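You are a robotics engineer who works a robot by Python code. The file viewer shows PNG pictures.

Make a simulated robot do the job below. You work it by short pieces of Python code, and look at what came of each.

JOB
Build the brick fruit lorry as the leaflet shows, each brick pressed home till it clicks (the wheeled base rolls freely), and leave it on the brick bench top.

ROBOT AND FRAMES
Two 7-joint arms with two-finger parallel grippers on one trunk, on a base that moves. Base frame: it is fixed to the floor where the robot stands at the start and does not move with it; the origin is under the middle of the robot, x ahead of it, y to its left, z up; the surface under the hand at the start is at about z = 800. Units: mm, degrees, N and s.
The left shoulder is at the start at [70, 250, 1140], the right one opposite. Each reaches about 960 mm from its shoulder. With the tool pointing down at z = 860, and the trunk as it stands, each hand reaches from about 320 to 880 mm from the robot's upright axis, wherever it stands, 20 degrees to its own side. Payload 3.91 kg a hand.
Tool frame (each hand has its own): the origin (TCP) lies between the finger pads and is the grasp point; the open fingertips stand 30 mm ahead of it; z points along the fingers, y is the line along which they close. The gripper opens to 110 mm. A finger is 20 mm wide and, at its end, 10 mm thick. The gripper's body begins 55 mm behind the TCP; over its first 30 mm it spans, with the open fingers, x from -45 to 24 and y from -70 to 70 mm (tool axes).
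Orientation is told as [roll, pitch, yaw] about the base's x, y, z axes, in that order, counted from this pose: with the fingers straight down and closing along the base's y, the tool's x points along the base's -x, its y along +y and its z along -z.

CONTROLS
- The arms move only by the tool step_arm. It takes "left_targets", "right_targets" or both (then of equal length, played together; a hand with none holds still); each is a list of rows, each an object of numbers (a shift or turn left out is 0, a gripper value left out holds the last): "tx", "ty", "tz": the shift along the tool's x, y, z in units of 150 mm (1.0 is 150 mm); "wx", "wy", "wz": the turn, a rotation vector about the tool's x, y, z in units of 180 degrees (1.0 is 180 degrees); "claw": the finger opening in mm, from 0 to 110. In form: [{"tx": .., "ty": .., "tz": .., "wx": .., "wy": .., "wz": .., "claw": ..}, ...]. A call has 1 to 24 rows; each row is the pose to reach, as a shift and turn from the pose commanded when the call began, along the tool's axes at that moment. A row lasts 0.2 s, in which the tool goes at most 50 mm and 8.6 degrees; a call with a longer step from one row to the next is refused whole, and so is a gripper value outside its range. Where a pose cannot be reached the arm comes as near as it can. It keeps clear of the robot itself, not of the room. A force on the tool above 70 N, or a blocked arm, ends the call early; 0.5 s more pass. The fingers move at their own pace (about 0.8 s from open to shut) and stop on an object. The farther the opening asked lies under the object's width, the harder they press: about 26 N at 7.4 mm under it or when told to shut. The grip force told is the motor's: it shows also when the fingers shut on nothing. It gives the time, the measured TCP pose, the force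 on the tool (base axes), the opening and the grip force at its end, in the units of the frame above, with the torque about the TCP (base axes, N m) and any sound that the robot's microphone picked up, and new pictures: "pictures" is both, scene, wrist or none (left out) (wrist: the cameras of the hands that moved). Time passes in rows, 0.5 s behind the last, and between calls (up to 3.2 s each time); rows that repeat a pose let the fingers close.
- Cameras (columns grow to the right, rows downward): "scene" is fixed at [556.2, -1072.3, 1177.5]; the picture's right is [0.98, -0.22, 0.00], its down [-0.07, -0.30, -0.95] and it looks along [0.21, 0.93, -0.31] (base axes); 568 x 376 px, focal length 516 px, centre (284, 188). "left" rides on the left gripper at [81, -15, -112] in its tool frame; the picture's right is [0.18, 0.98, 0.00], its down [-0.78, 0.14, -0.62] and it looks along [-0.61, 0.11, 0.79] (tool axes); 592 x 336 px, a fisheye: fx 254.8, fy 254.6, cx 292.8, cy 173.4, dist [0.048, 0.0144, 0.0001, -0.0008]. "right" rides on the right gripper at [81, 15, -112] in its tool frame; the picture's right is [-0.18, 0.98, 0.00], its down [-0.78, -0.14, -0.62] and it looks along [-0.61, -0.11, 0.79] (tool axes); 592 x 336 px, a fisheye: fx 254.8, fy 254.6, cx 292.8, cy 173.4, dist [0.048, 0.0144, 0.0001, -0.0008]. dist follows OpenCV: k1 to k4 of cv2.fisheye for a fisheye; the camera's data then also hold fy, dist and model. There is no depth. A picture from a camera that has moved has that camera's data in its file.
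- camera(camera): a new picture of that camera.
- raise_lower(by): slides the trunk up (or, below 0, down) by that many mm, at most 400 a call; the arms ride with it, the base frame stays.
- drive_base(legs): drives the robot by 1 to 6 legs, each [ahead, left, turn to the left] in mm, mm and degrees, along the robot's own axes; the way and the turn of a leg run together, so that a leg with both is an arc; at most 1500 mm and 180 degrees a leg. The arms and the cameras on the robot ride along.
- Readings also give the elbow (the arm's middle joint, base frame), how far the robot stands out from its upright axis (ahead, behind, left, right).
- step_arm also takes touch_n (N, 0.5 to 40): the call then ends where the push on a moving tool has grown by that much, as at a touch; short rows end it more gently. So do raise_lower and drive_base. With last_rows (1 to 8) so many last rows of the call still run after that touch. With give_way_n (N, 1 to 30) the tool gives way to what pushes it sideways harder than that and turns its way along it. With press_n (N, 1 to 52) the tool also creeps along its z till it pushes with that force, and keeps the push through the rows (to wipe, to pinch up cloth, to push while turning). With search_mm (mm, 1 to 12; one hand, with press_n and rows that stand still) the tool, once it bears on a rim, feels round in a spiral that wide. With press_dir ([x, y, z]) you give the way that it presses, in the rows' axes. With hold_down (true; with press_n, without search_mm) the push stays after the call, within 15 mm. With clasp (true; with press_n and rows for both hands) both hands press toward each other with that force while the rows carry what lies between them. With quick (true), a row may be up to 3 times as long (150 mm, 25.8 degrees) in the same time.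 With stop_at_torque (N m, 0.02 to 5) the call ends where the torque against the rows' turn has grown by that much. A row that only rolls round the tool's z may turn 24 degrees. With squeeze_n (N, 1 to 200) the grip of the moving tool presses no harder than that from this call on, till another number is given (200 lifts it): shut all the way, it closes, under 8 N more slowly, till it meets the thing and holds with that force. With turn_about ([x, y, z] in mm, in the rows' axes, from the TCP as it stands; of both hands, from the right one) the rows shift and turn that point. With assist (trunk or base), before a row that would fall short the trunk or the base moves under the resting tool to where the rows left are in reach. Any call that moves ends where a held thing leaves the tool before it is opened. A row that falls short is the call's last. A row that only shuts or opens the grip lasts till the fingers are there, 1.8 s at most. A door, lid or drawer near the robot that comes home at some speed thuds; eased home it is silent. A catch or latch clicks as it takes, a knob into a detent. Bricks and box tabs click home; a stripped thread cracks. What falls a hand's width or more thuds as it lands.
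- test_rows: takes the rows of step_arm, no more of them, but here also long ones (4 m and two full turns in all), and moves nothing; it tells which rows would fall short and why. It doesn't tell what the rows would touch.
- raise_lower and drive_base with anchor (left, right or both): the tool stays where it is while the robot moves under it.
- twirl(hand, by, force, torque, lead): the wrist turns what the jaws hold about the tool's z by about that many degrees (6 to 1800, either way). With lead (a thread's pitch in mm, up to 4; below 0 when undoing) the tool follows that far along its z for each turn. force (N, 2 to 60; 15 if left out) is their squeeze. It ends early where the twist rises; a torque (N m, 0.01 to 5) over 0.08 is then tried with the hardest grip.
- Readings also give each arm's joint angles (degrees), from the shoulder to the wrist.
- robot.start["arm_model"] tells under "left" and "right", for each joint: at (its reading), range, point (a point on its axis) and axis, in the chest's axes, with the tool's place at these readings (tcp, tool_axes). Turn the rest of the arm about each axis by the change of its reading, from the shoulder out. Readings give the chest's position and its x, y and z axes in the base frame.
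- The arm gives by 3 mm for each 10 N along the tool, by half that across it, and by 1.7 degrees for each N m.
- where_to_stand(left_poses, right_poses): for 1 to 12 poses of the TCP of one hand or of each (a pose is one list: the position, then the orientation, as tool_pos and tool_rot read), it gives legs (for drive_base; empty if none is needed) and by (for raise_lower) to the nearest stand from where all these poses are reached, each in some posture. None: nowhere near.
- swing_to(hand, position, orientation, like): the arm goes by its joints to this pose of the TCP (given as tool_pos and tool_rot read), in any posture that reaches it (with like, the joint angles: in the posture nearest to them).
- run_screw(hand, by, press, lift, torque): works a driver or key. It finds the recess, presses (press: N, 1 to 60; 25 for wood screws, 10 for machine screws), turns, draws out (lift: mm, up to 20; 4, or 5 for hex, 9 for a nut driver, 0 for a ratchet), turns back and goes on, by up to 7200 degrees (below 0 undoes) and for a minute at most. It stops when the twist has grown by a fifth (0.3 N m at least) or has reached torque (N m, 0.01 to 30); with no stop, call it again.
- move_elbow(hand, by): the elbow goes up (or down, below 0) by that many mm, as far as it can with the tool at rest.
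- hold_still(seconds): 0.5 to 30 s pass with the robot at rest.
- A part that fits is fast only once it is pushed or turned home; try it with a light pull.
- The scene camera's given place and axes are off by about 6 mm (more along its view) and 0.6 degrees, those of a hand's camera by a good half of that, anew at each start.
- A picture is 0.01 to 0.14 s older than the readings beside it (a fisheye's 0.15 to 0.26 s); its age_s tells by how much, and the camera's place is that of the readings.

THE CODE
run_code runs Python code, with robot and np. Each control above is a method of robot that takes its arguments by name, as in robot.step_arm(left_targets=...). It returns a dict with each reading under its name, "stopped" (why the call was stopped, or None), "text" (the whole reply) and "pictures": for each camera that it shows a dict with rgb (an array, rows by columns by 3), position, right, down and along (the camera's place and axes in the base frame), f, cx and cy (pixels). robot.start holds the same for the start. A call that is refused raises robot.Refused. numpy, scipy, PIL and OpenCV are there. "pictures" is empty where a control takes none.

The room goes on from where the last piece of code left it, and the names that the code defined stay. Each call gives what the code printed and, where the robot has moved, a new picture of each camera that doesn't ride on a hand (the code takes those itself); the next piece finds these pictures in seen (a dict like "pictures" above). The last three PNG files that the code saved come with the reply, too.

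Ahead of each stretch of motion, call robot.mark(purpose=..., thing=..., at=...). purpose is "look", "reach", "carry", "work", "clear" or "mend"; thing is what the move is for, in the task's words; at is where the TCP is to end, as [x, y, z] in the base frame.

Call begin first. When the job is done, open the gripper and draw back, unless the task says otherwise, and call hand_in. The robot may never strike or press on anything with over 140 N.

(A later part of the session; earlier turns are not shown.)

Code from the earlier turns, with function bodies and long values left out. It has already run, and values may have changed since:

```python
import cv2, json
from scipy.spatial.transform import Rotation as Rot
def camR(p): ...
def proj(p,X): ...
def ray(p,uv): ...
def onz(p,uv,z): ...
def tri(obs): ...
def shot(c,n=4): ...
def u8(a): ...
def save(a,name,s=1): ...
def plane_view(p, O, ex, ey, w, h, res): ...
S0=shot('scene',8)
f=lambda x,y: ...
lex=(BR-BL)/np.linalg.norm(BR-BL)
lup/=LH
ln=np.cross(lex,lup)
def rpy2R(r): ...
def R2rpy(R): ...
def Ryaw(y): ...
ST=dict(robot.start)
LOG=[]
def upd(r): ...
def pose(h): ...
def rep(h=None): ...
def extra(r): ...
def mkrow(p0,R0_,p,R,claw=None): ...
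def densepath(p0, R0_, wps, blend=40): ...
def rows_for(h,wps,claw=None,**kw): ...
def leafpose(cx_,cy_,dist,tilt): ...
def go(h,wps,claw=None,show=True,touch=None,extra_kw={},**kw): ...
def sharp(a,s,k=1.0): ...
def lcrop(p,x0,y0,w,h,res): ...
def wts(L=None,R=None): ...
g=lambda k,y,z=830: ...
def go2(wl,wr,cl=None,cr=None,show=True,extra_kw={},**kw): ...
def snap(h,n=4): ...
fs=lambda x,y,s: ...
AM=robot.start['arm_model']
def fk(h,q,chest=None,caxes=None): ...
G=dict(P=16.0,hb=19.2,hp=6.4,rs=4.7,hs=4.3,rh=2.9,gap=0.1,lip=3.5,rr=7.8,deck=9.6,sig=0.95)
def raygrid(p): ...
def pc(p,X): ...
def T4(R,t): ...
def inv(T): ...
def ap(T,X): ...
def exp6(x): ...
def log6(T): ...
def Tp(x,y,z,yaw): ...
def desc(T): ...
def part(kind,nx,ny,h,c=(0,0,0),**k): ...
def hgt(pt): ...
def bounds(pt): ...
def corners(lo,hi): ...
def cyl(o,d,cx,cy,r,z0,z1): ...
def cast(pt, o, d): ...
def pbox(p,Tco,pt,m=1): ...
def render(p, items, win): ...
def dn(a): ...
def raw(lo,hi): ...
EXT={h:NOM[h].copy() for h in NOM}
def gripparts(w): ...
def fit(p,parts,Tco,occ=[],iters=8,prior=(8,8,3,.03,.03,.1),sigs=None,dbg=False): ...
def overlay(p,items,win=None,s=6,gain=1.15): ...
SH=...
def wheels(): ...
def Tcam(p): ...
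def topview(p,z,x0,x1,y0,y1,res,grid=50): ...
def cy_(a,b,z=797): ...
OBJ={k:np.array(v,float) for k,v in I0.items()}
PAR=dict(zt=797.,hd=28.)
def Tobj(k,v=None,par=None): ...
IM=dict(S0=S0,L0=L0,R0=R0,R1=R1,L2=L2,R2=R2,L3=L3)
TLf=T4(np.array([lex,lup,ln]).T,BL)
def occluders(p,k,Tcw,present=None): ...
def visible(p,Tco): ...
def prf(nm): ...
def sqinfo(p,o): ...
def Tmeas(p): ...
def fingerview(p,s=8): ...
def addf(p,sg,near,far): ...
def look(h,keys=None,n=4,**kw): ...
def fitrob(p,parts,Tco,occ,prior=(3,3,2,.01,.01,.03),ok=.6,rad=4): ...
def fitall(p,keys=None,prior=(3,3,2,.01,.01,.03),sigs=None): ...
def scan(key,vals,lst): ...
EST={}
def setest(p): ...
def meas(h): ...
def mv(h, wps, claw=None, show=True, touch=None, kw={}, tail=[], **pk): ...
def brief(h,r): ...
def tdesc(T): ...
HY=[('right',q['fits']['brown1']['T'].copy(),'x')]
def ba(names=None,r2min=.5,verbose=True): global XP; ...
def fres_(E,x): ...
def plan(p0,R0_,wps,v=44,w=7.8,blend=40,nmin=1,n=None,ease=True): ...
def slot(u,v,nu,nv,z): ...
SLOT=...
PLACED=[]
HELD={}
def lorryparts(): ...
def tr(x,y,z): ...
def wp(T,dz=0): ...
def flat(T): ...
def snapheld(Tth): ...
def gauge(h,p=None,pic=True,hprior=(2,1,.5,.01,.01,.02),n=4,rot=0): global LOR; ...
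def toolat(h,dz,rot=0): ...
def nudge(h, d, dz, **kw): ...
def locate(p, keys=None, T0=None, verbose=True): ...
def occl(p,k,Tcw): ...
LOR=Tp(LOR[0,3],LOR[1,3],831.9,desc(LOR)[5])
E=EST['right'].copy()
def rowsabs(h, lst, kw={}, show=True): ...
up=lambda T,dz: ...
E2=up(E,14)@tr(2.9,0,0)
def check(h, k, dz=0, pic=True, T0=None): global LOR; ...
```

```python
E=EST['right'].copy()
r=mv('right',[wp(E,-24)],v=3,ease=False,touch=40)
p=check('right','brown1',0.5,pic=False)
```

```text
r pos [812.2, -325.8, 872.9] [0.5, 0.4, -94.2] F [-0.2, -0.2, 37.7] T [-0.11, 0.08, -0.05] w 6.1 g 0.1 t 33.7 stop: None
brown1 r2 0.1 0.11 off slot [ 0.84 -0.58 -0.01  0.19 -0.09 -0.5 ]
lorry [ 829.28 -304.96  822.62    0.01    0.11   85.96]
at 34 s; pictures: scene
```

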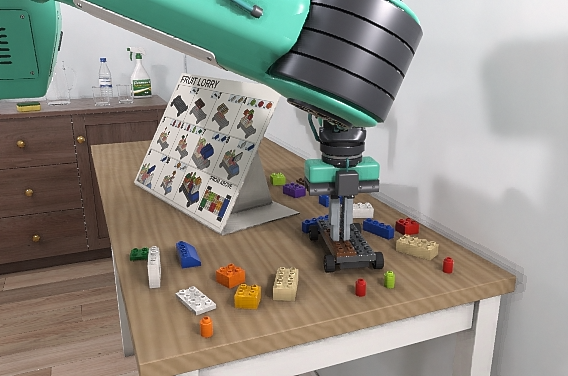

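```python
print([k for k in r.keys()]);print(r['text'][-500:])
def check(h,k,dz=0,pic=True,shift=(0,0,0)):
    p=snap(h);Tcw=inv(Tmeas(p)@EXT[h]);Tl=Tcw@tr(*shift)@LOR;pl=[j for j in PLACED if j!=k];lp=[SH['base'][0]]+[dict(SH[j][0],c=SLOT[j]) for j in pl]
    Th=Tl@tr(*SLOT[k])@tr(0,0,dz)
    ol=fitrob(p,lp+[dict(SH[k][0],c=SLOT[k]+[0,0,dz])],Tl,[(Tl,q) for q in wheels()],prior=(4,4,2,.01,.01,.03),ok=.55);Tl=ol['T'];Th=Tl@tr(*SLOT[k])@tr(0,0,dz)
    ol=fit(p,lp,Tl,[(Th,SH[k][0])]+[(Tl,q) for q in wheels()],prior=(3,3,2,.01,.01,.03),sigs=[0,0,0]);Tl=ol['T'];Th=Tl@tr(*SLOT[k])@tr(0,0,dz)
    oh=fit(p,SH[k],Th,[(Tl,q) for j,q in zip(['base']+pl,lp) if j!='base' and SLOT[j][2]>=SLOT[k][2]],prior=(.3,.3,3,.01,.01,.01),sigs=[1,0,0,0,0])
    if oh: Th=oh['T'];print(k,'r2',round(ol['r2'],2),round(oh['r2'],2),'off slot',desc(inv(Tl@tr(*SLOT[k]))@Th))
    p['Tl']=Tl;p['Th']=Th;W=inv(Tcw)@Tl;print('lorry',desc(W))
    if pic:
        c=pc(p,Th[:3,3]).astype(int);win=(max(c[0]-105,0),0,min(c[0]+105,592),205)
        save(overlay(p,[(Th,SH[k][0])]+[(Tl,q) for q in lp],win=win,s=4,gain=1.25),'a.png')
    return p
p=check('right','brown1',1,shift=(0,6,0))
```

```text
['stopped', 'text', 'time_s', 'left_tool_pos', 'left_tool_rot', 'left_contact_force', 'left_wrist_torque', 'left_width', 'left_grasp_force', 'left_joint angles', 'left_elbow', 'right_tool_pos', 'right_tool_rot', 'right_contact_force', 'right_wrist_torque', 'right_width', 'right_grasp_force', 'right_joint angles', 'right_elbow', "right joints allow a turn about the tool's z of", 'trunk travel left (down, up)', 'robot x, y, heading', 'stands out', 'chest position', 'chest axes', 'pictures']
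t_torque: [-0.11, 0.08, -0.05]
right_width: 6.1
right_grasp_force: 0.1
right_joint angles: [65.7, 39.6, -92.4, 101.7, -112.8, 76.0, -11.4]
right_elbow: [693.4, -668.8, 1156.8]
right joints allow a turn about the tool's z of: [220.0, -160.0]
trunk travel left (down, up): [-723.0, 217.0]
robot x, y, heading: [258.5, -246.1, 8.9]
stands out: [592.0, 290.0, 640.0, 560.0]
chest position: [260.9, -242.4, 1288.4]
chest axes: [[0.9876, 0.1573, -0.0006], [-0.1573, 0.9876, -0.0014], [0.0004, 0.0015, 1.0]]
brown1 r2 0.7 0.69 off slot [ 0.14  0.15  1.2  -0.15 -0.09 -0.24]
lorry [ 830.59 -293.03  831.88   -0.02   -0.16   85.72]
at 34 s; pictures: a.png
```

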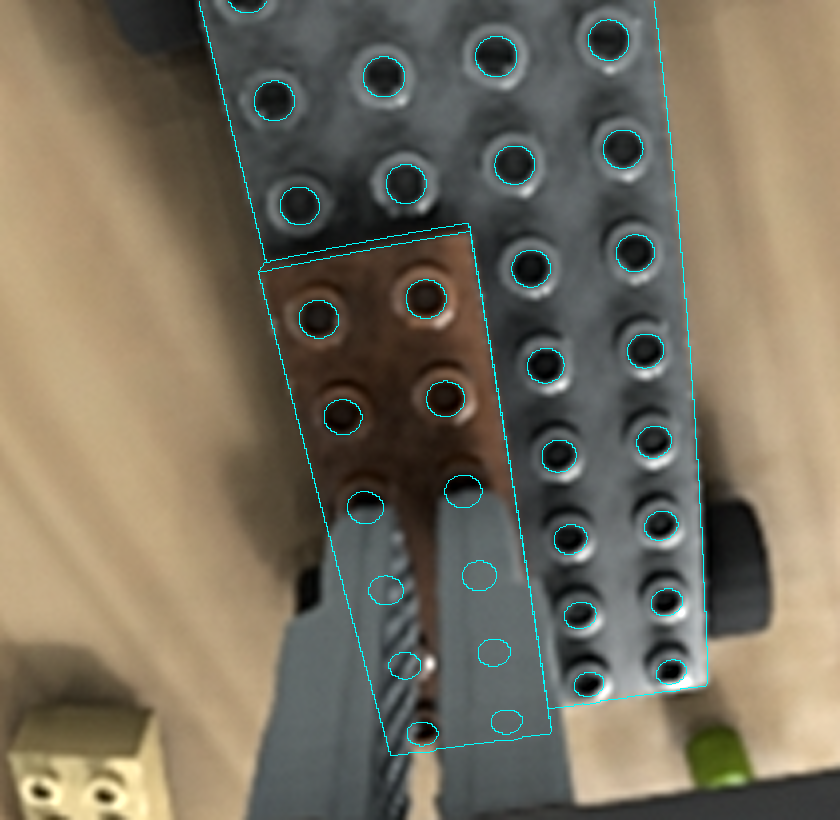

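```python
E=EST['right'].copy()
r=mv('right',[wp(E,-7)],v=1.8,ease=False,tail=[None])
p=check('right','brown1',0,shift=(0,7,0),pic=False)
```

```text
r pos [811.5, -324.7, 872.4] [0.4, 0.4, -94.2] F [-3.2, 1.0, 53.1] T [-0.19, 0.25, -0.04] w 6.1 g 0.0 t 34.8 stop: None
  >> heard: click
brown1 r2 0.7 0.69 off slot [ 0.19  0.14  0.82 -0.15 -0.03 -0.25]
lorry [ 829.62 -293.07  830.96    0.05   -0.18   85.76]
at 35 s; pictures: scene
```

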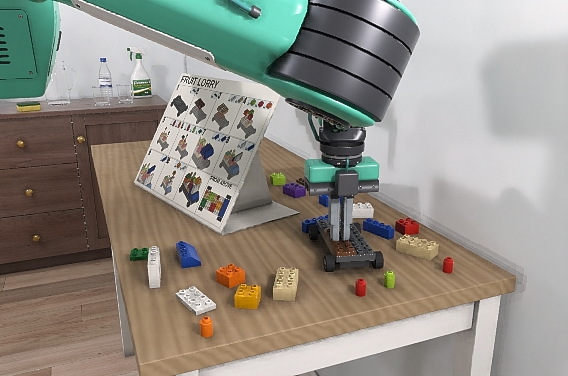

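```python
PLACED.append('brown1')
def iksim(h,q,seq):
    q=np.array(q,float);out=[];J0,R0_=fk(h,q);off=np.array(ST[h+'_tool_pos'])-J0[7];rg=np.array(AM[h]['range'])
    for p_,R_ in seq:
        for it in range(4):
            J,R=fk(h,q);e=np.r_[p_-off-J[7],Rot.from_matrix(R_@R.T).as_rotvec()*300];Jm=np.zeros((6,7))
            for i in range(7):
                d=q.copy();d[i]+=.1;J2,R2_=fk(h,d);Jm[:,i]=np.r_[J2[7]-J[7],Rot.from_matrix(R2_@R.T).as_rotvec()*300]/.1
            q=np.clip(q+Jm.T@np.linalg.solve(Jm@Jm.T+.01*np.eye(6),e),rg[:,0],rg[:,1])
        out.append((q.copy(),fk(h,q)[0]+off,np.linalg.norm(e)))
    return out
def leafdist(X):
    L=ap(inv(TLf),np.atleast_2d(X));c=np.clip(L,[0,0,0],[423,304,0]);return np.linalg.norm(L-c,axis=1)
def clear(h,wps,q=None,T0=None):
    T0=EST[h] if T0 is None else T0
    seq=plan(T0[:3,3],T0[:3,:3],wps,v=25,w=5);o=iksim(h,ST[h+'_joint angles'] if q is None else q,seq);s=np.linspace(0,1,30)[:,None]
    fa=[leafdist(J[3]*(1-s)+J[5]*s).min() for q,J,e in o];hd=[leafdist(ap(T4(R,p_),np.r_[corners([-45,-70,-120],[30,70,-55]),corners([60,-30,-135],[100,30,-100]),corners([-10,-65,-55],[10,65,30])])).min() for p_,R in seq]
    print(h,'forearm axis-leaflet min',round(min(fa)),'end',round(fa[-1]),'hand min',round(min(hd)),'end q',o[-1][0].round(0),'elbow',o[-1][1][3].round(0),'err',round(max(x[2] for x in o),1));return o[-1][0]
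# validate on a move already made
l0=LOG[3];l1=LOG[4];sv=dict(ST);ST.update(l0);T0=meas('right');clear('right',[(l1['right_tool_pos'],rpy2R(l1['right_tool_rot']))],T0=T0);print(l1['right_joint angles'],l1['right_elbow']);ST.update(sv)
print(tri([(IM['L3'],fs(305,338,2.5)),(dict(IM['S0'],position=IM['S0']['Tw'][:3,3],right=IM['S0']['Tw'][:3,0],down=IM['S0']['Tw'][:3,1],along=IM['S0']['Tw'][:3,2]),f(850,263))]))
EST['left']=meas('left');b=OBJ['brown2'];print(b)
wl=[((b[0]-10,b[1],1150),Ryaw(b[2]-90)),((b[0],b[1],832),Ryaw(b[2]-90))]
q1=clear('left',wl)
T1=T4(Ryaw(b[2]-90),[b[0],b[1],832])
q2=clear('left',[((b[0],b[1],950),Ryaw(10)),((905,-150,960),Ryaw(0)),((850,-330,930),Ryaw(-4)),((845,-330,868),Ryaw(-4))],q=q1,T0=T1)
```

```text
right forearm axis-leaflet min 176 end 176 hand min 57 end q [  62.   35.  -96.  115. -121.   80.    9.] elbow [ 702. -647. 1125.] err 0.0
[60.9, 35.8, -95.5, 114.3, -121.5, 80.2, 8.0] [692.0, -648.3, 1125.9]
(array([ 767.09, -100.18, 1064.34]), [array([-0. ,  0.1]), array([-0. ,  0.1])])
[878.69  95.72 106.02]
left forearm axis-leaflet min 81 end 81 hand min 68 end q [  71.   32. -100.   71.  -99.   66. -131.] elbow [ 584.  262. 1173.] err 0.0
left forearm axis-leaflet min 236 end 1051 hand min 27 end q [ -66.  -23. -147.    2. -164. -115.  172.] elbow [-234. -244. 1482.] err 1681.4
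at 35 s; pictures: none, as the robot has not moved
```

```python
TR2=np.array([767.1,-100.2,1064.3]);TLf=T4(np.array([lex,lup,ln]).T,TR2-lex*423-lup*304);BL=TLf[:3,3].copy();print(BL)
def iksim(h,q,seq):
    q=np.array(q,float);out=[];off=np.array(ST[h+'_tool_pos'])-fk(h,ST[h+'_joint angles'])[0][7];rg=np.array(AM[h]['range'])
    for p_,R_ in seq:
        for it in range(3):
            J,R=fk(h,q);e=np.r_[p_-off-J[7],Rot.from_matrix(R_@R.T).as_rotvec()*300];Jm=jac(h,q)
            q=np.clip(q+Jm.T@np.linalg.solve(Jm@Jm.T+.01*np.eye(6),e),rg[:,0],rg[:,1])
        out.append((q.copy(),fk(h,q)[0]+off,np.linalg.norm(e)))
    return out
def jac(h,q):
    J,R=fk(h,q);Jm=np.zeros((6,7))
    for i in range(7):
        d=np.array(q,float);d[i]+=.1;J2,R2_=fk(h,d);Jm[:,i]=np.r_[J2[7]-J[7],Rot.from_matrix(R2_@R.T).as_rotvec()*300]/.1
    return Jm
def elbowed(h,q,by):
    q=np.array(q,float);z0=fk(h,q)[0][3,2]
    for i in range(200):
        n=np.linalg.svd(jac(h,q))[2][-1];z=fk(h,q)[0][3,2]
        if abs(z-z0)>=abs(by): break
        if (fk(h,q+n*.5)[0][3,2]-z)*by<0: n=-n
        q=q+n*.7
    return q
for by in(0,100,170):
    q0=elbowed('left',ST['left_joint angles'],by);print(by,q0.round(0))
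    q1=clear('left',wl,q=q0)
    q2=clear('left',[((b[0],b[1],960),Ryaw(10)),((905,-150,970),Ryaw(0)),((850,-330,930),Ryaw(-4)),((845,-330,868),Ryaw(-4))],q=q1,T0=T1)
J=fk('right',robot.start['right_joint angles'],robot.start['chest position'],np.array(robot.start['chest axes']).T)[0]
im=u8(S0['rgb']).copy();im=cv2.resize(im,None,fx=2,fy=2);uv=(proj(S0,J[3]+np.linspace(0,1,12)[:,None]*(J[5]-J[3]))*2).astype(int)
for u in uv: cv2.circle(im,tuple(map(int,u)),3,(255,0,0),-1)
print(np.linalg.norm(J[5]-S0['position']));save(im[:300,:600],'a.png')
```

```text
[450.18 218.41 800.87]
0 [  99.   56.  -90.  127.  -81.   93. -104.]
left forearm axis-leaflet min 79 end 79 hand min 64 end q [  71.   32. -100.   71.  -99.   66. -131.] elbow [ 584.  262. 1173.] err 0.0
left forearm axis-leaflet min 78 end 78 hand min 31 end q [  72.  -11. -102.   58. -100.   74. -121.] elbow [ 668.  -23. 1165.] err 0.0
100 [ 125.   52. -120.  127.  -74.   77. -107.]
left forearm axis-leaflet min 117 end 117 hand min 64 end q [  84.   28. -125.   71.  -81.   53. -131.] elbow [ 617.  241. 1240.] err 0.0
left forearm axis-leaflet min 114 end 114 hand min 31 end q [  82.  -15. -121.   58.  -80.   62. -121.] elbow [ 680.  -45. 1227.] err 0.0
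170 [ 138.   45. -137.  127.  -67.   65. -112.]
left forearm axis-leaflet min 129 end 129 hand min 64 end q [  90.   23. -138.   71.  -70.   46. -134.] elbow [ 635.  217. 1273.] err 0.0
left forearm axis-leaflet min 134 end 135 hand min 31 end q [  87.  -19. -131.   58.  -68.   56. -123.] elbow [ 679.  -66. 1259.] err 0.0
649.3278716671265
at 35 s; pictures: a.png
```

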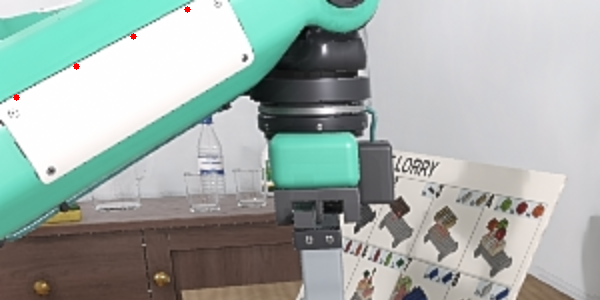

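```python
E=EST['right'].copy();print(tdesc(E))
robot.mark(purpose='clear',thing='brown plate',at=[640,-470,930])
Eu=E.copy();Eu[2,3]=880
seq=plan(Eu[:3,3],Eu[:3,:3],[((Eu[0,3],Eu[1,3],925),Eu[:3,:3]),((640,-470,935),Ryaw(-18))],blend=30)
rowsabs('right',[(up(E,z),6) for z in(5,11,16,20,23,26)]+[(T4(R,p_),6 if i<2 else 80) for i,(p_,R) in enumerate(seq)]+[(T4(seq[-1][1],seq[-1][0]),80)])
b=OBJ['brown2']
robot.mark(purpose='reach',thing='second brown plate',at=[b[0],b[1],832])
r=upd(robot.move_elbow(hand='left',by=130));rep('left')
EST['left']=meas('left')
wl=[((b[0]-10,b[1],1150),Ryaw(b[2]-90)),((b[0],b[1],950),Ryaw(b[2]-90))]
clear('left',wl)
```

```text
[ 812.9  -330.8   848.61    0.18    0.15  -94.4 ]
r pos [639.4, -469.1, 933.1] [0.2, 0.1, -18.2] F [0.1, -0.2, 0.1] T [0.02, -0.02, 0.01] w 80.5 g 0.0 t 39.1 stop: None
left pos [666.5, 51.7, 1161.2] rot [0.0, 0.2, 14.2] F [0.3, 0.6, 0.0] T [0.0, 0.02, 0.0] w 110.2 g 0.1 
   q [131.4, 49.2, -127.8, 126.9, -71.0, 71.9, -109.1] elb [453.9, 336.7, 1460.4]
t 40.8 stopped: None chest [262.5, -242.4, 1287.9]
left forearm axis-leaflet min 187 end 187 hand min 64 end q [ 100.   30. -130.   82.  -74.   57. -130.] elbow [ 608.  258. 1335.] err 0.0
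at 41 s; pictures: scene
```

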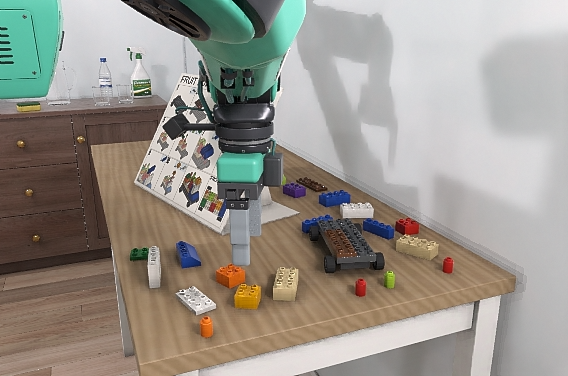

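```python
wl=[((b[0]-12,b[1],1150),Ryaw(b[2]-90)),((b[0],b[1],915),Ryaw(b[2]-90))]
mv('left',wl,tail=[None,None],blend=70);print(ST['left_joint angles'],ST['left_elbow'])
EST['left']=meas('left');clear('left',[((b[0],b[1],832),Ryaw(b[2]-90))])
def survey(h,n=4,keys=None):
    p=snap(h,n);locate(p,keys,verbose=False);nm=h[0].upper()+str(len(IM));IM[nm]=p;p['nm']=nm;ba(verbose=0);setest(p)
    print(nm,'tool',tdesc(EST[h]),'dx',p['dx'][:3],{k:round(float(o['r2']),2) for k,o in p['fits'].items()});return p
p=survey('left');ba();print(OBJ['brown2'],OBJ['lime'],OBJ['blue24'])
save(p['rgb'],'left.png',2)
```

```text
l pos [879.0, 96.0, 913.6] [0.0, 0.1, 15.9] F [0.9, -0.8, 1.0] T [0.04, -0.03, -0.01] w 110.2 g 0.1 t 44.1 stop: None
[92.8, 31.7, -123.9, 79.2, -80.5, 58.6, -129.1] [602.0, 264.8, 1296.5]
left forearm axis-leaflet min 119 end 119 hand min 85 end q [  85.   28. -125.   72.  -82.   53. -131.] elbow [ 619.  243. 1241.] err 0.0
L10 tool [879.08  96.27 913.45  -0.13   0.09  15.87] dx [-0.15 -0.19  0.06] {'brown2': 0.69, 'lime': 0.83, 'white': 0.87, 'blue1a': 0.77, 'purple': 0.82, 'red': 0.76, 'blue24': 0.81}
zt,hd [799.83  32.05] med e 0.91 out [] camL [  84.24  -14.92 -118.93] [-0.34 -0.06 -0.16] camR [  82.18   18.28 -116.76] [-0.02  0.13  0.13]
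[878.54  95.96 106.45] [802.63 138.95   2.73] [895.35 -37.46 105.37]
at 44 s; pictures: scene, left.png
```

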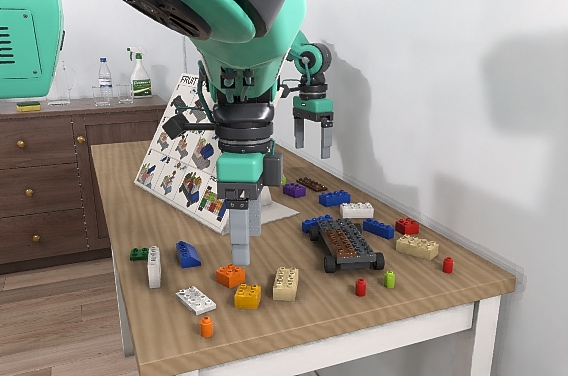

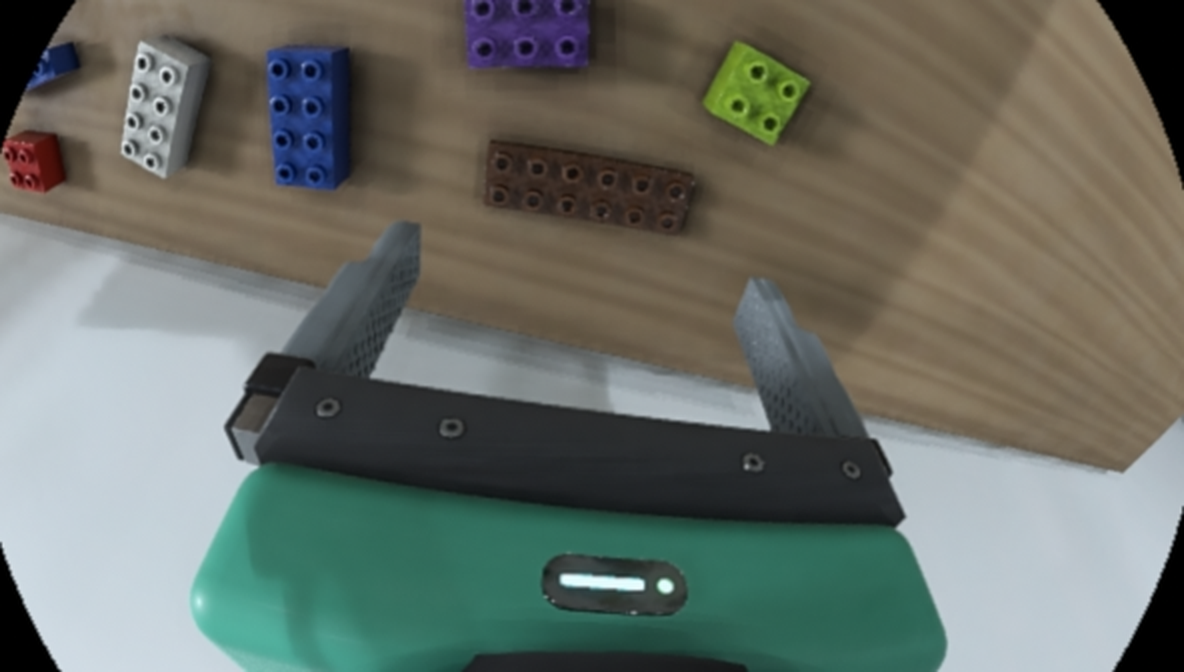

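```python
def grasp(h,k,yaw,tip,opn,wd,off=0,sq=5,pre=25,via=[],v=36):
    b=OBJ[k];R=Ryaw(yaw);tgt=np.array([b[0],b[1],PAR['zt']+30+tip])-R@[off,0,0]
    robot.mark(purpose='reach',thing=NAME[k],at=tgt.tolist())
    mv(h,via+[(tgt+[0,0,pre],R),(tgt,R)],claw=opn,v=v,blend=15,tail=[opn,wd-sq,wd-sq,wd-sq])
    return inhand(h,k)
def inhand(h,k):
    Tth=snapheld(inv(EST[h])@Tobj(k));HELD[h]=(k,Tth)
    p=snap(h);locate(p,verbose=False);nm=h[0].upper()+str(len(IM));IM[nm]=p;p['nm']=nm;ba(verbose=0);Tt=p['Tw']@inv(EXT[h]);Tth[2,3]=Tt[2,3]-PAR['zt']
    o=fitrob(p,SH[k],inv(EXT[h])@Tth,[],prior=(2,1,.5,.01,.01,.02),ok=.55);Tm=EXT[h]@o['T']
    print(nm,'tool',tdesc(Tt),'aim',tdesc(EST[h])[:3],len(p['fits']),'| held r2',round(o['r2'],2),tdesc(Tm),'by map',Tth[:3,3])
    HELD[h]=(k,snapheld(Tm));EST[h]=T4(EST[h][:3,:3],Tt[:3,3]);p['Th']=o['T'];p['k']=k
    c=pc(p,o['T'][:3,3]).astype(int);save(overlay(p,[(o['T'],SH[k][0])],win=(c[0]-110,max(c[1]-70,0),c[0]+110,c[1]+65),s=3,gain=1.25),'a.png');return p
NAME=dict(brown1='brown plate',brown2='second brown plate',tan1='tan brick',tan2='second tan brick',white='white brick',orange='orange brick',lime='lime brick',red='red brick',oround='orange round brick',rround1='red round brick',rround2='second red round brick',lround='lime round brick',green='green plate',blue24='blue 2x4 brick',slope='blue slope',blue1a='second blue 1x4 brick',blue1b='blue 1x4 brick',window='white window',wplate='white roof plate',yellow='yellow brick')
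p=grasp('left','brown2',OBJ['brown2'][2]-90,2.0,110,95.8,sq=5,v=25);print(ST['left_elbow'])
```

```text
l pos [879.3, 95.1, 832.5] [0.4, 0.0, 16.4] F [0.1, -0.6, -0.2] T [0.04, 0.03, 0.02] w 95.2 g 15.5 t 46.7 stop: None
L11 tool [878.14  95.53 832.28   0.27  -0.04  16.36] aim [878.54  95.96 831.83] 4 | held r2 0.79 [ -1.33  -0.27  32.55   0.56  -0.1  -90.42] by map [ 0.    0.   32.44]
[615.6, 240.7, 1242.5]
at 47 s; pictures: scene, a.png
```

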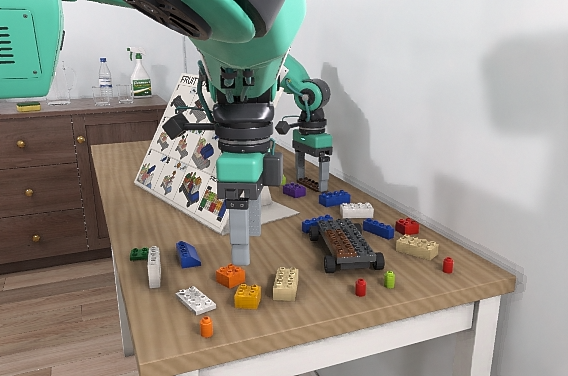

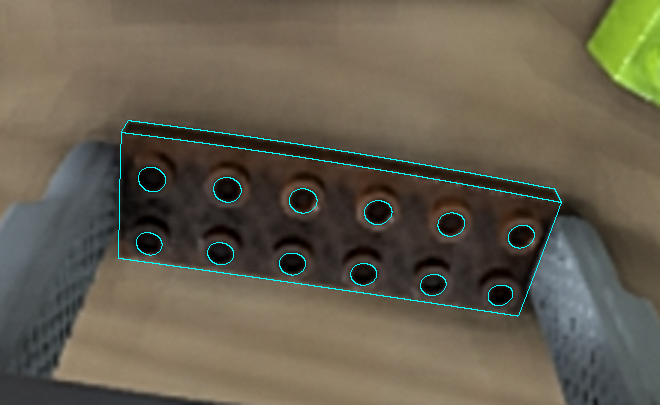

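```python
HY.append(('left',p['Th'].copy(),'y'))
def findlorry(p,verbose=True,rad=5):
    global LOR
    Tcw=inv(p['Tw']);Tl=Tcw@LOR;h=p['hand']
    oc=[(inv(EXT[h])@HELD[h][1],SH[HELD[h][0]][0])] if h in HELD else []
    o=fitrob(p,lorryparts(),Tl,oc+[(Tl,q) for q in wheels()],prior=(5,3,1,.004,.004,.02),ok=.55,rad=rad)
    if o is None: print('lorry not seen');return
    d=desc(p['Tw']@o['T'])
    if verbose: print('lorry r2',round(o['r2'],2),d)
    if o['r2']>.45: LOR=Tp(d[0],d[1],PAR['zt']+PAR['hd'],d[5])
    return o
LOR=Tp(831,-298,831.9,85.6)
pr=survey('right');findlorry(pr);ba()
T=toolat('left',9.5,0)
if abs(tdesc(T)[5])>90: T=toolat('left',9.5,180)
print(tdesc(T));E=EST['left']
wl=[((E[0,3],E[1,3],930),E[:3,:3]),((910,-90,1010),Ryaw(5)),((T[0,3]+15,T[1,3]+40,950),T[:3,:3]),wp(T,30),wp(T)]
clear('left',wl,);print(len(plan(E[:3,3],E[:3,:3],wl,blend=60)))
```

```text
R12 tool [ 638.74 -469.53  934.22    0.14    0.06  -18.42] dx [-0.23 -0.28 -0.51] {'tan1': 0.84, 'orange': 0.86, 'yellow': 0.84, 'wplate': 0.91, 'oround': 0.89, 'white': 0.84, 'blue1a': 0.96, 'blue1b': 0.78, 'blue24': 0.89}
lorry r2 0.71 [ 829.79 -297.21  831.69   -0.08   -0.07   85.53]
zt,hd [799.83  32.05] med e 0.87 out [] camL [  83.91  -14.24 -118.48] [-0.38 -0.22 -0.08] camR [  82.6    18.32 -116.99] [-0.07  0.1   0.26]
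[ 841.92 -330.26  873.93    0.      0.     -4.47]
left forearm axis-leaflet min 116 end 116 hand min 44 end q [  83.  -14. -120.   61.  -82.   62. -119.] elbow [ 687.  -39. 1233.] err 0.0
16
at 47 s; pictures: none, as the robot has not moved
```

```python
robot.mark(purpose='carry',thing=NAME['brown2'],at=(T[:3,3]-[0,0,9.5]).tolist())
mv('left',wl,blend=60,tail=[None,None,None]);print(ST['left_elbow'])
p=gauge('left');Tw=locate(p);print('   lorry',desc(Tw@p['Tl']))
```

```text
l pos [841.9, -331.8, 872.5] [0.2, -0.1, -4.5] F [-0.2, -0.7, 1.0] T [-0.01, -0.01, -0.01] w 95.2 g 15.6 t 50.5 stop: None
[684.8, -36.9, 1232.6]
brown2: r2 held 0.70 lorry 0.70 | held in tool [-1.65 -0.1  32.6  -0.22  0.47] | off slot [-2.49 -0.84  8.22 -0.24  0.19 -0.09]
tool [ 842.93 -332.13  872.25    0.26   -0.18   -4.39] reading [ 841.9 -331.8  872.5] ['tan2', 'rround1', 'lround', 'white', 'blue1a', 'blue1b', 'purple', 'blue24']
   lorry [ 830.48 -296.54  831.51    0.28    0.03   85.62]
at 51 s; pictures: scene, a.png
```

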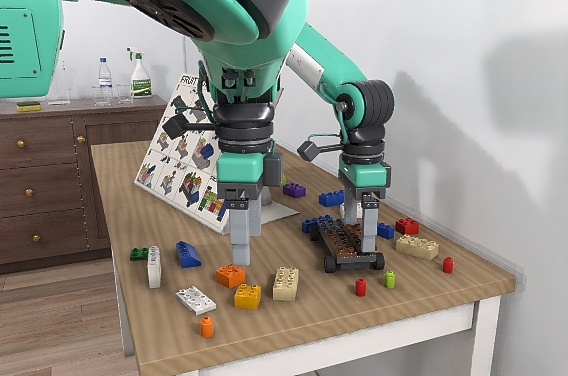

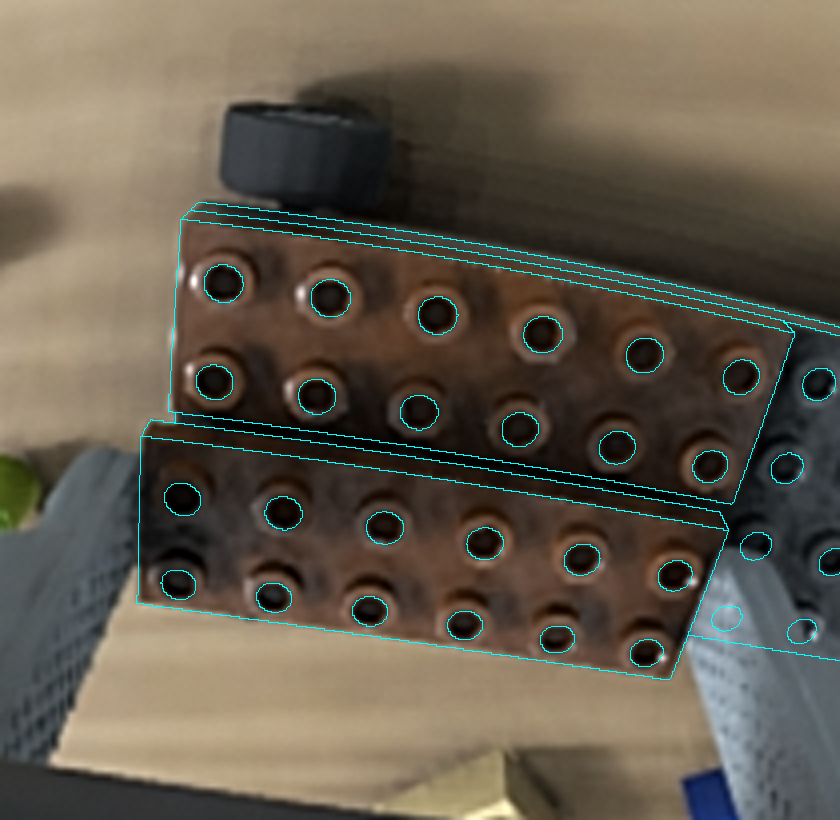

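```python
def trim(h,p,z,bias=(0,0),still=2):
    global LOR
    d=p['d'].copy();d[0]-=bias[0];d[1]-=bias[1]
    T=nudge(h,d,0);T2=up(T,z-d[2]);E=EST[h]
    r=rowsabs(h,[(up(T,min(0,(z-d[2])*.25)),None),(T2,None)]+[(T2,None)]*still);return r
def sync(h,p):
    # put the map pose of hand and lorry in line with the picture
    global LOR
    Tw=locate(p,verbose=False);Tt=Tw@inv(EXT[h]);d=desc(Tw@p['Tl']);LOR=Tp(d[0],d[1],PAR['zt']+PAR['hd'],d[5]);EST[h]=T4(EST[h][:3,:3],Tt[:3,3]);print('   tool',tdesc(Tt),'lorry',d)
sync('left',p)
trim('left',p,5.8,bias=(0,-.25))
p=gauge('left',pic=False);sync('left',p)
```

```text
tool [ 842.93 -332.13  872.25    0.26   -0.18   -4.39] lorry [ 830.48 -296.54  831.51    0.28    0.03   85.62]
l pos [841.9, -328.8, 870.0] [0.2, -0.1, -4.5] F [-0.3, -0.6, 0.8] T [-0.01, 0.02, -0.01] w 95.2 g 15.6 t 51.4 stop: None
brown2: r2 held 0.65 lorry 0.71 | held in tool [-1.51 -0.15 32.38 -0.13  0.68] | off slot [ 0.43 -0.39  5.39 -0.26  0.38 -0.12]
   tool [ 842.87 -329.2   869.12    0.3    -0.13   -4.37] lorry [ 830.5  -296.57  831.42    0.26    0.01   85.61]
at 51 s; pictures: scene
```

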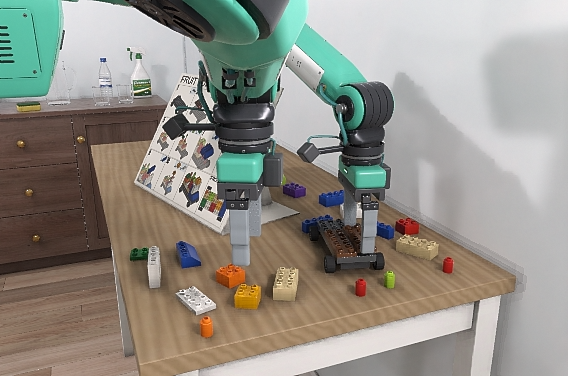

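```python
robot.mark(purpose='work',thing=NAME['brown2'],at=(EST['left'][:3,3]-[0,0,5]).tolist())
T=nudge('left',[.35,-.3,0,0,0,-.08],-.4)
rowsabs('left',[(T,None)]+[(up(T,-z),None) for z in(1,2,3.5,5.5,7.5,7.5)])
p=gauge('left',pic=False,hprior=(2,1,2,.02,.02,.02))
```

```text
l pos [840.9, -328.5, 867.7] [0.3, -0.1, -4.5] F [-2.4, 0.1, 11.8] T [0.07, 0.1, 0.04] w 95.2 g 15.6 t 53.0 stop: None
brown2: r2 held 0.64 lorry 0.74 | held in tool [-1.73 -0.13 32.52  0.05  0.71] | off slot [-0.13 -0.38  3.01 -0.48  0.4  -0.15]
at 53 s; pictures: scene
```

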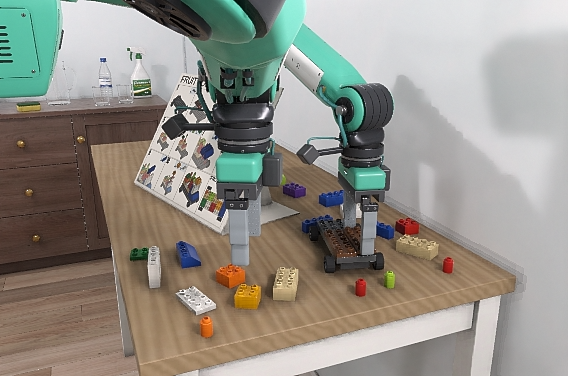

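```python
E=up(EST['left'],5.2);E2=up(E,13)@tr(-1.6,0,0)
rowsabs('left',[(up(E,-2),None),(E,None),(up(E,.5),101),(up(E,1),101),(up(E,8),101),(E2,101),(E2,38),(E2,38),(E2,38)])
HELD.pop('left')
p=check('left','brown2',3,pic=False);print(tdesc(inv(p['Th'])@inv(EXT['left'])))
```

```text
l pos [844.7, -328.8, 882.7] [0.4, 0.2, -4.5] F [0.4, 0.6, 0.0] T [-0.01, 0.02, 0.0] w 38.7 g 0.0 t 55.9 stop: None
brown2 r2 0.71 0.65 off slot [ 0.14 -0.17  2.95  0.19 -0.06  0.02]
lorry [ 830.3  -295.8   832.35    0.31    0.14   85.47]
[  0.76  -0.91  46.14   0.49  -0.31 -89.98]
at 56 s; pictures: scene
```

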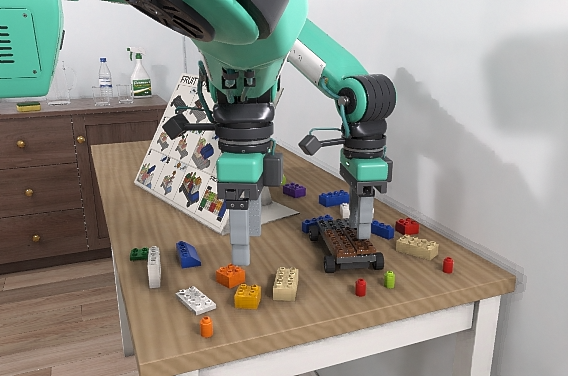

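```python
def clicked(r): return 'click' in r['text']
def presshome(h,free,f0,fmax=56,k=2.2,step=3,claw=None):
    # go down by the free way and the arm's give for f0, then in small steps until the click
    E=EST[h].copy();D=free+f0/k;n=max(3,int(np.ceil(D/4.)));zs=[D*(1-(1-(i+1)/n)**1.3) for i in range(n)]
    r=rowsabs(h,[(up(E,-z),claw) for z in zs])
    while not clicked(r) and not r['stopped'] and ST[h+'_contact_force'][2]+step*k<fmax+3 and D<free+fmax/k+8:
        D+=step;r=rowsabs(h,[(up(E,-D+step/2),claw),(up(E,-D),claw)])
    return clicked(r),D
ok,D=presshome('left',7.9,42);print(ok,D)
p=check('left','brown2',0)
```

```text
l pos [843.9, -330.6, 872.2] [0.0, -0.1, -4.3] F [-4.7, 0.8, 45.6] T [0.12, 0.19, -0.03] w 38.4 g 0.1 t 57.6 stop: None
  >> heard: click
True 26.990909090909092
brown2 r2 0.73 0.66 off slot [ 0.15 -0.13 -0.4   0.53 -0.37  0.08]
lorry [ 829.64 -297.3   832.44    0.28    0.12   85.58]
at 58 s; pictures: scene, a.png
```

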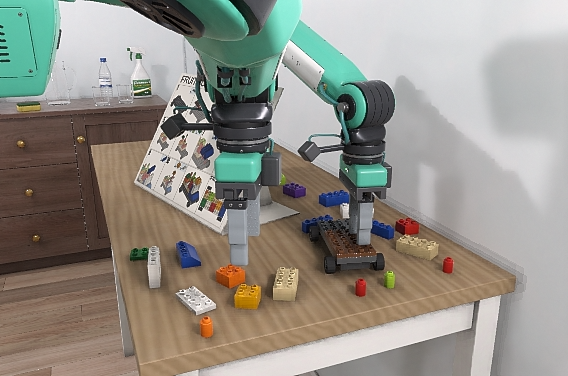

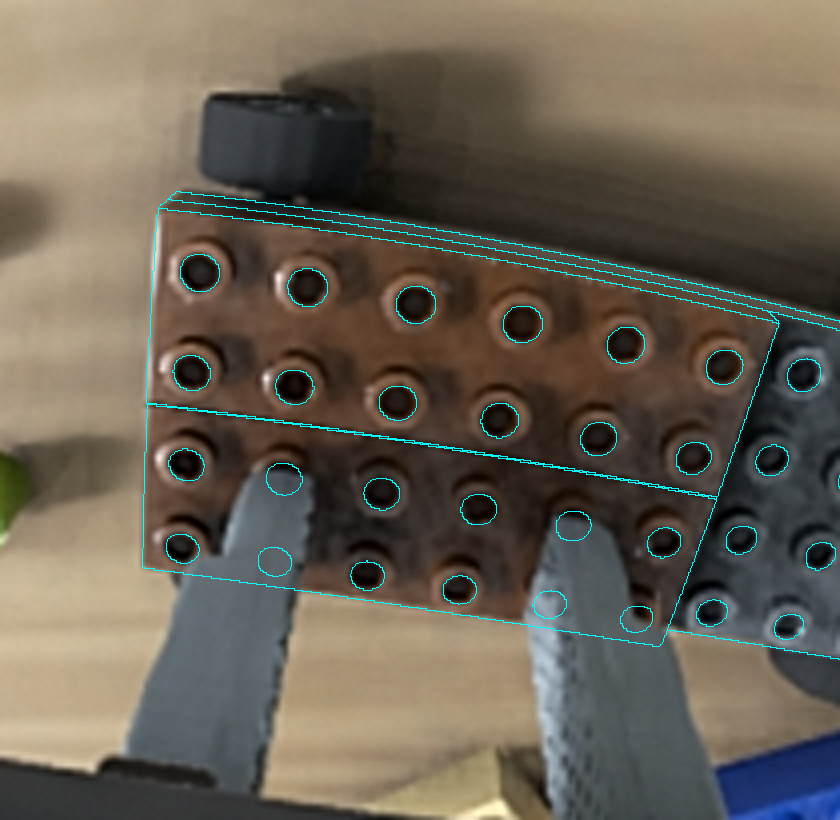

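```python
PLACED.append('brown2')
def each(p,Tl,keys=None,lat=.05):
    lp=lorryparts();nm=['base']+PLACED;out={}
    oc0=[(p['Th'],SH[p['hk']][0])] if 'hk' in p else []
    for i,k in enumerate(nm):
        if keys and k not in keys: continue
        c=np.zeros(3) if k=='base' else SLOT[k]
        o=fit(p,SH[k],Tl@tr(*c),oc0+[(Tl,q) for j,q in enumerate(lp) if j!=i]+[(Tl,q) for q in wheels()],prior=(lat,lat,3,.002,.002,.002),sigs=[0,0,0,0])
        if o: d=desc(inv(Tl@tr(*c))@o['T']);out[k]=(round(float(o['r2']),2),o['n'],d[:3].round(2).tolist())
    print(out)
each(p,p['Tl']);each(p,p['Tl'],lat=2)
pr=snap('right');locate(pr);o=findlorry(pr);each(pr,o['T'])
c=pc(pr,o['T'][:3,3]).astype(int);save(sharp(pr['rgb'],1)[c[1]-45:c[1]+40,c[0]-90:c[0]+80]*1.4,'a.png',7)
```

```text
{'base': (0.78, 6290, [-0.01, 0.0, 0.1]), 'brown1': (0.68, 6905, [0.01, -0.03, -0.02]), 'brown2': (0.67, 3539, [0.04, -0.02, -0.07])}
{'base': (0.78, 6311, [-0.14, 0.09, 0.32]), 'brown1': (0.68, 6884, [0.03, -0.11, -0.18]), 'brown2': (0.66, 3510, [0.15, -0.3, -0.54])}
tool [ 636.68 -469.8   934.93    0.17   -0.05  -18.44] reading [ 637.4 -469.5  935.5] ['tan1', 'orange', 'yellow', 'wplate', 'oround', 'white', 'blue1a', 'blue1b', 'blue24']
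lorry r2 0.72 [ 829.63 -298.67  831.5    -0.09    0.05   85.82]
{'base': (0.75, 1334, [-0.0, -0.0, 0.01]), 'brown1': (0.8, 240, [-0.0, -0.0, 0.26])}
at 58 s; pictures: a.png
```

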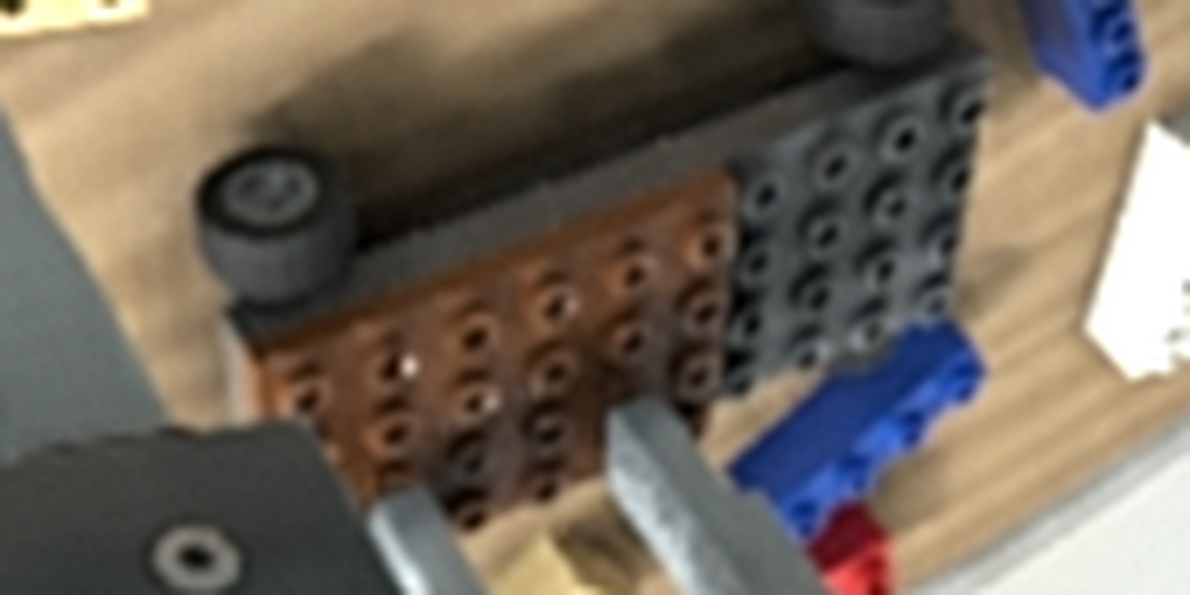

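```python
LOR=Tp(830,-297.3,831.9,85.6)
E=EST['left'].copy();Eu=up(E,24);b=OBJ['lime']
wl=[((Eu[0,3],Eu[1,3],945),Eu[:3,:3]),((905,-110,1010),Ryaw(0)),((850,b[1]-10,1010),Ryaw(b[2])),((b[0],b[1],915),Ryaw(b[2]))]
q1=clear('left',wl,T0=Eu);clear('left',[((b[0],b[1],838),Ryaw(b[2]))],q=q1,T0=T4(Ryaw(b[2]),[b[0],b[1],915]))
print(len(plan(Eu[:3,3],Eu[:3,:3],wl,blend=60)))
for k in OBJ: print(k,OBJ[k],end='; ')
```

```text
left forearm axis-leaflet min 121 end 130 hand min 34 end q [  93.   44. -124.   92.  -88.   59. -139.] elbow [ 543.  322. 1296.] err 0.0
left forearm axis-leaflet min 92 end 92 hand min 40 end q [  86.   40. -125.   86.  -91.   52. -139.] elbow [ 560.  305. 1254.] err 0.0
17
tan2 [ 956.14 -320.28   38.55]; tan1 [ 705.4  -399.36  -18.23]; brown1 [ 698.41 -283.06   83.39]; orange [ 627.22 -355.43   33.17]; yellow [ 643.79 -424.89  -20.33]; wplate [ 570.27 -406.68   24.6 ]; slope [ 566.35 -258.96    7.11]; window [ 512.06 -317.23   -0.14]; green [ 485.02 -227.21   -0.9 ]; oround [ 580.07 -489.95   -6.99]; rround1 [ 809.22 -435.34   12.64]; lround [ 860.31 -421.73   -0.55]; rround2 [ 971.51 -397.85   -5.35]; brown2 [879.09  96.3  106.31]; lime [803.36 139.52   2.73]; base [ 830.76 -300.97   85.49]; white [ 916.9  -122.16   80.98]; blue1a [ 923.01 -225.25   27.57]; blue1b [ 816.86 -176.54  110.45]; purple [822.65  42.27  25.36]; red [ 979.15 -228.78   10.71]; blue24 [895.56 -37.13 105.19];
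at 58 s; pictures: none, as the robot has not moved
```

```python
def leave(h,D,wps,c0,c1,rel=None,still=2,blend=60):
    # unload by D (gently), open to c0, then follow wps opening to c1
    E=EST[h].copy();Eu=up(E,D);n=max(2,int(np.ceil(D/5)));lst=[(up(E,D*(1-(1-(i+1)/n)**1.5)),None) for i in range(n)]
    if rel: lst+=[(Eu,rel),(up(Eu,1),rel)];Eu=up(Eu,1)
    seq=plan(Eu[:3,3],Eu[:3,:3],wps,blend=blend)
    lst+=[(T4(R,p_),c0 if p_[2]<Eu[2,3]+45 and i<len(seq)/2 else c1) for i,(p_,R) in enumerate(seq)];lst+=[lst[-1]]*still
    if len(lst)>24: k=len(lst)-24;k=max(k,n);rowsabs(h,lst[:k],show=False);lst=lst[k:]
    return rowsabs(h,lst)
robot.mark(purpose='clear',thing=NAME['brown2'],at=[b[0],b[1],915])
leave('left',24,wl,38,48);print(ST['left_elbow'])
pl_=survey('left')
pr=survey('right');findlorry(pr)
p=grasp('right','tan1',OBJ['tan1'][2],6.5,80,63.8,sq=9,pre=35)
```

```text
l pos [800.9, 141.1, 919.0] [0.1, -0.3, 3.0] F [-0.9, -0.5, -1.0] T [0.02, 0.02, 0.03] w 48.5 g 0.1 t 62.6 stop: None
[536.6, 327.5, 1302.7]
L13 tool [801.14 141.18 918.68   0.06  -0.25   3.07] dx [-0.37  0.21 -0.31] {'tan2': 0.68, 'lime': 0.8, 'white': 0.76, 'blue1a': 0.7, 'blue1b': 0.75, 'purple': 0.78, 'red': 0.75, 'blue24': 0.81}
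R14 tool [ 639.15 -469.14  934.84    0.1     0.1   -18.38] dx [ 0.5  -0.26 -0.11] {'tan1': 0.84, 'orange': 0.86, 'yellow': 0.84, 'wplate': 0.9, 'oround': 0.87, 'white': 0.82, 'blue1a': 0.93, 'blue1b': 0.77, 'blue24': 0.87}
lorry r2 0.69 [ 829.63 -297.48  832.     -0.07   -0.09   85.74]
r pos [704.6, -398.3, 835.8] [0.1, 0.2, -17.9] F [0.3, -0.1, -0.5] T [0.0, 0.02, -0.03] w 62.5 g 21.3 t 65.5 stop: None
R15 tool [ 704.17 -398.24  835.34    0.      0.21  -17.89] aim [ 705.65 -399.34  836.33] 6 | held r2 0.79 [-1.77  0.15 35.6  -0.1  -0.65  0.12] by map [-0.    0.   35.51]
at 66 s; pictures: scene, a.png
```

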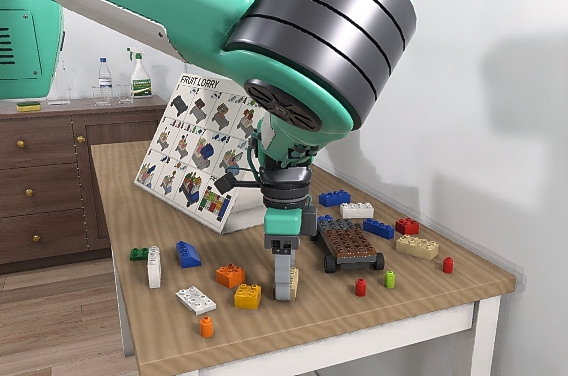

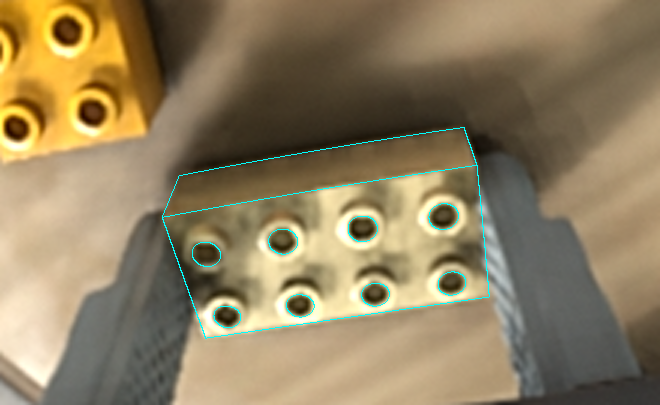

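```python
HY.append(('right',p['Th'].copy(),'y'))
def slotyaw(h,want):
    best=None
    for rot in(0,90,180,270):
        k=HELD[h][0];pt=SH[k][0]
        if pt['kind']=='slope' and rot: continue
        if pt['nx']!=pt['ny'] and rot%180: continue
        e=abs((tdesc(toolat(h,0,rot))[5]-want+180)%360-180)
        if best is None or e<best[0]: best=(e,rot)
    assert best[0]<20,best
    k,Tth=HELD[h];HELD[h]=(k,Tth@Tp(0,0,0,-best[1]))
def carry(h,want,zc=None,hover=9,via=[],lift=None,bias=(0,0),blend=40,final=26):
    slotyaw(h,want);k,Tth=HELD[h];T=tr(*(LOR[:3,:2]@bias))@toolat(h,hover);E=EST[h]
    top=max([SLOT[j][2]+hgt(SH[j][0]) for j in PLACED]+[0])+G['hs']
    zc=zc or max(LOR[2,3]+top+14+Tth[2,3],T[2,3]+final)
    robot.mark(purpose='carry',thing=NAME[k],at=toolat(h,0)[:3,3].tolist())
    wps=[((E[0,3],E[1,3],lift or zc),E[:3,:3])]+via+[((T[0,3],T[1,3],zc+6),T[:3,:3]),wp(T)]
    seq=plan(E[:3,3],E[:3,:3],wps,blend=blend,v=40);lst=[(T4(R,p_),None) for p_,R in seq];lst+=[lst[-1]]*2
    if len(lst)>24: k_=len(lst)//2;rowsabs(h,lst[:k_],show=False);lst=lst[k_:]
    rowsabs(h,lst);p=gauge(h);sync(h,p);return p
def align(h,p,z=5.7,bias=(0,0),tol=.55):
    for i in range(3):
        trim(h,p,z,bias);p=gauge(h,pic=False);sync(h,p)
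        if np.abs(p['d'][:2]-bias).max()<tol+.35*(i==0) and abs(p['d'][5])<.6: break
    return p
def seat(h,p,F=11,bias=(0,0)):
    k=HELD[h][0];d=p['d'].copy();d[:2]-=bias
    robot.mark(purpose='work',thing=NAME[k],at=(EST[h][:3,3]-[0,0,d[2]]).tolist())
    T=nudge(h,d*[.85,.85,0,0,0,.7],-.3);D=d[2]-3.3+F/2.2-.3
    r=rowsabs(h,[(T,None)]+[(up(T,-D*s),None) for s in(.14,.3,.52,.78,1,1)]);p=gauge(h,pic=False,hprior=(2,1,1,.02,.02,.02));p['D']=D+.3;p['r']=r;return p
p=carry('right',-94,blend=25)
p=align('right',p)
```

```text
r pos [825.4, -358.1, 885.2] [-0.2, 0.0, -94.1] F [-0.6, -1.1, -0.3] T [0.04, 0.07, 0.01] w 62.5 g 21.1 t 69.0 stop: None
tan1: r2 held 0.80 lorry 0.78 | held in tool [-1.58 -0.04 35.45 -0.21  0.49] | off slot [ 0.97 -0.63 10.91  0.    0.92 -0.13]
   tool [ 826.45 -359.16  883.86   -0.23   -0.03  -94.17] lorry [ 830.28 -297.72  831.55    0.44   -0.4    85.56]
r pos [824.9, -360.7, 878.8] [-0.2, 0.0, -94.1] F [0.2, 0.3, -0.2] T [-0.01, 0.02, 0.0] w 62.5 g 21.5 t 69.9 stop: None
tan1: r2 held 0.79 lorry 0.79 | held in tool [-1.62 -0.04 35.47 -0.22  0.56] | off slot [-1.24 -0.01  5.15  0.05  0.99 -0.06]
   tool [ 825.57 -361.2   878.23   -0.21   -0.04  -94.14] lorry [ 830.3  -297.71  831.64    0.37   -0.38   85.53]
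r pos [824.5, -358.7, 878.7] [-0.2, 0.0, -94.1] F [0.5, 0.1, -0.7] T [0.03, 0.01, 0.01] w 62.5 g 21.1 t 70.8 stop: None
tan1: r2 held 0.79 lorry 0.78 | held in tool [-1.61 -0.02 35.45 -0.2   0.54] | off slot [-0.01  0.21  5.53  0.03  0.88 -0.09]
   tool [ 825.41 -359.88  878.73   -0.18   -0.02  -94.13] lorry [ 830.24 -297.61  831.71    0.34   -0.32   85.57]
at 71 s; pictures: scene, a.png
```

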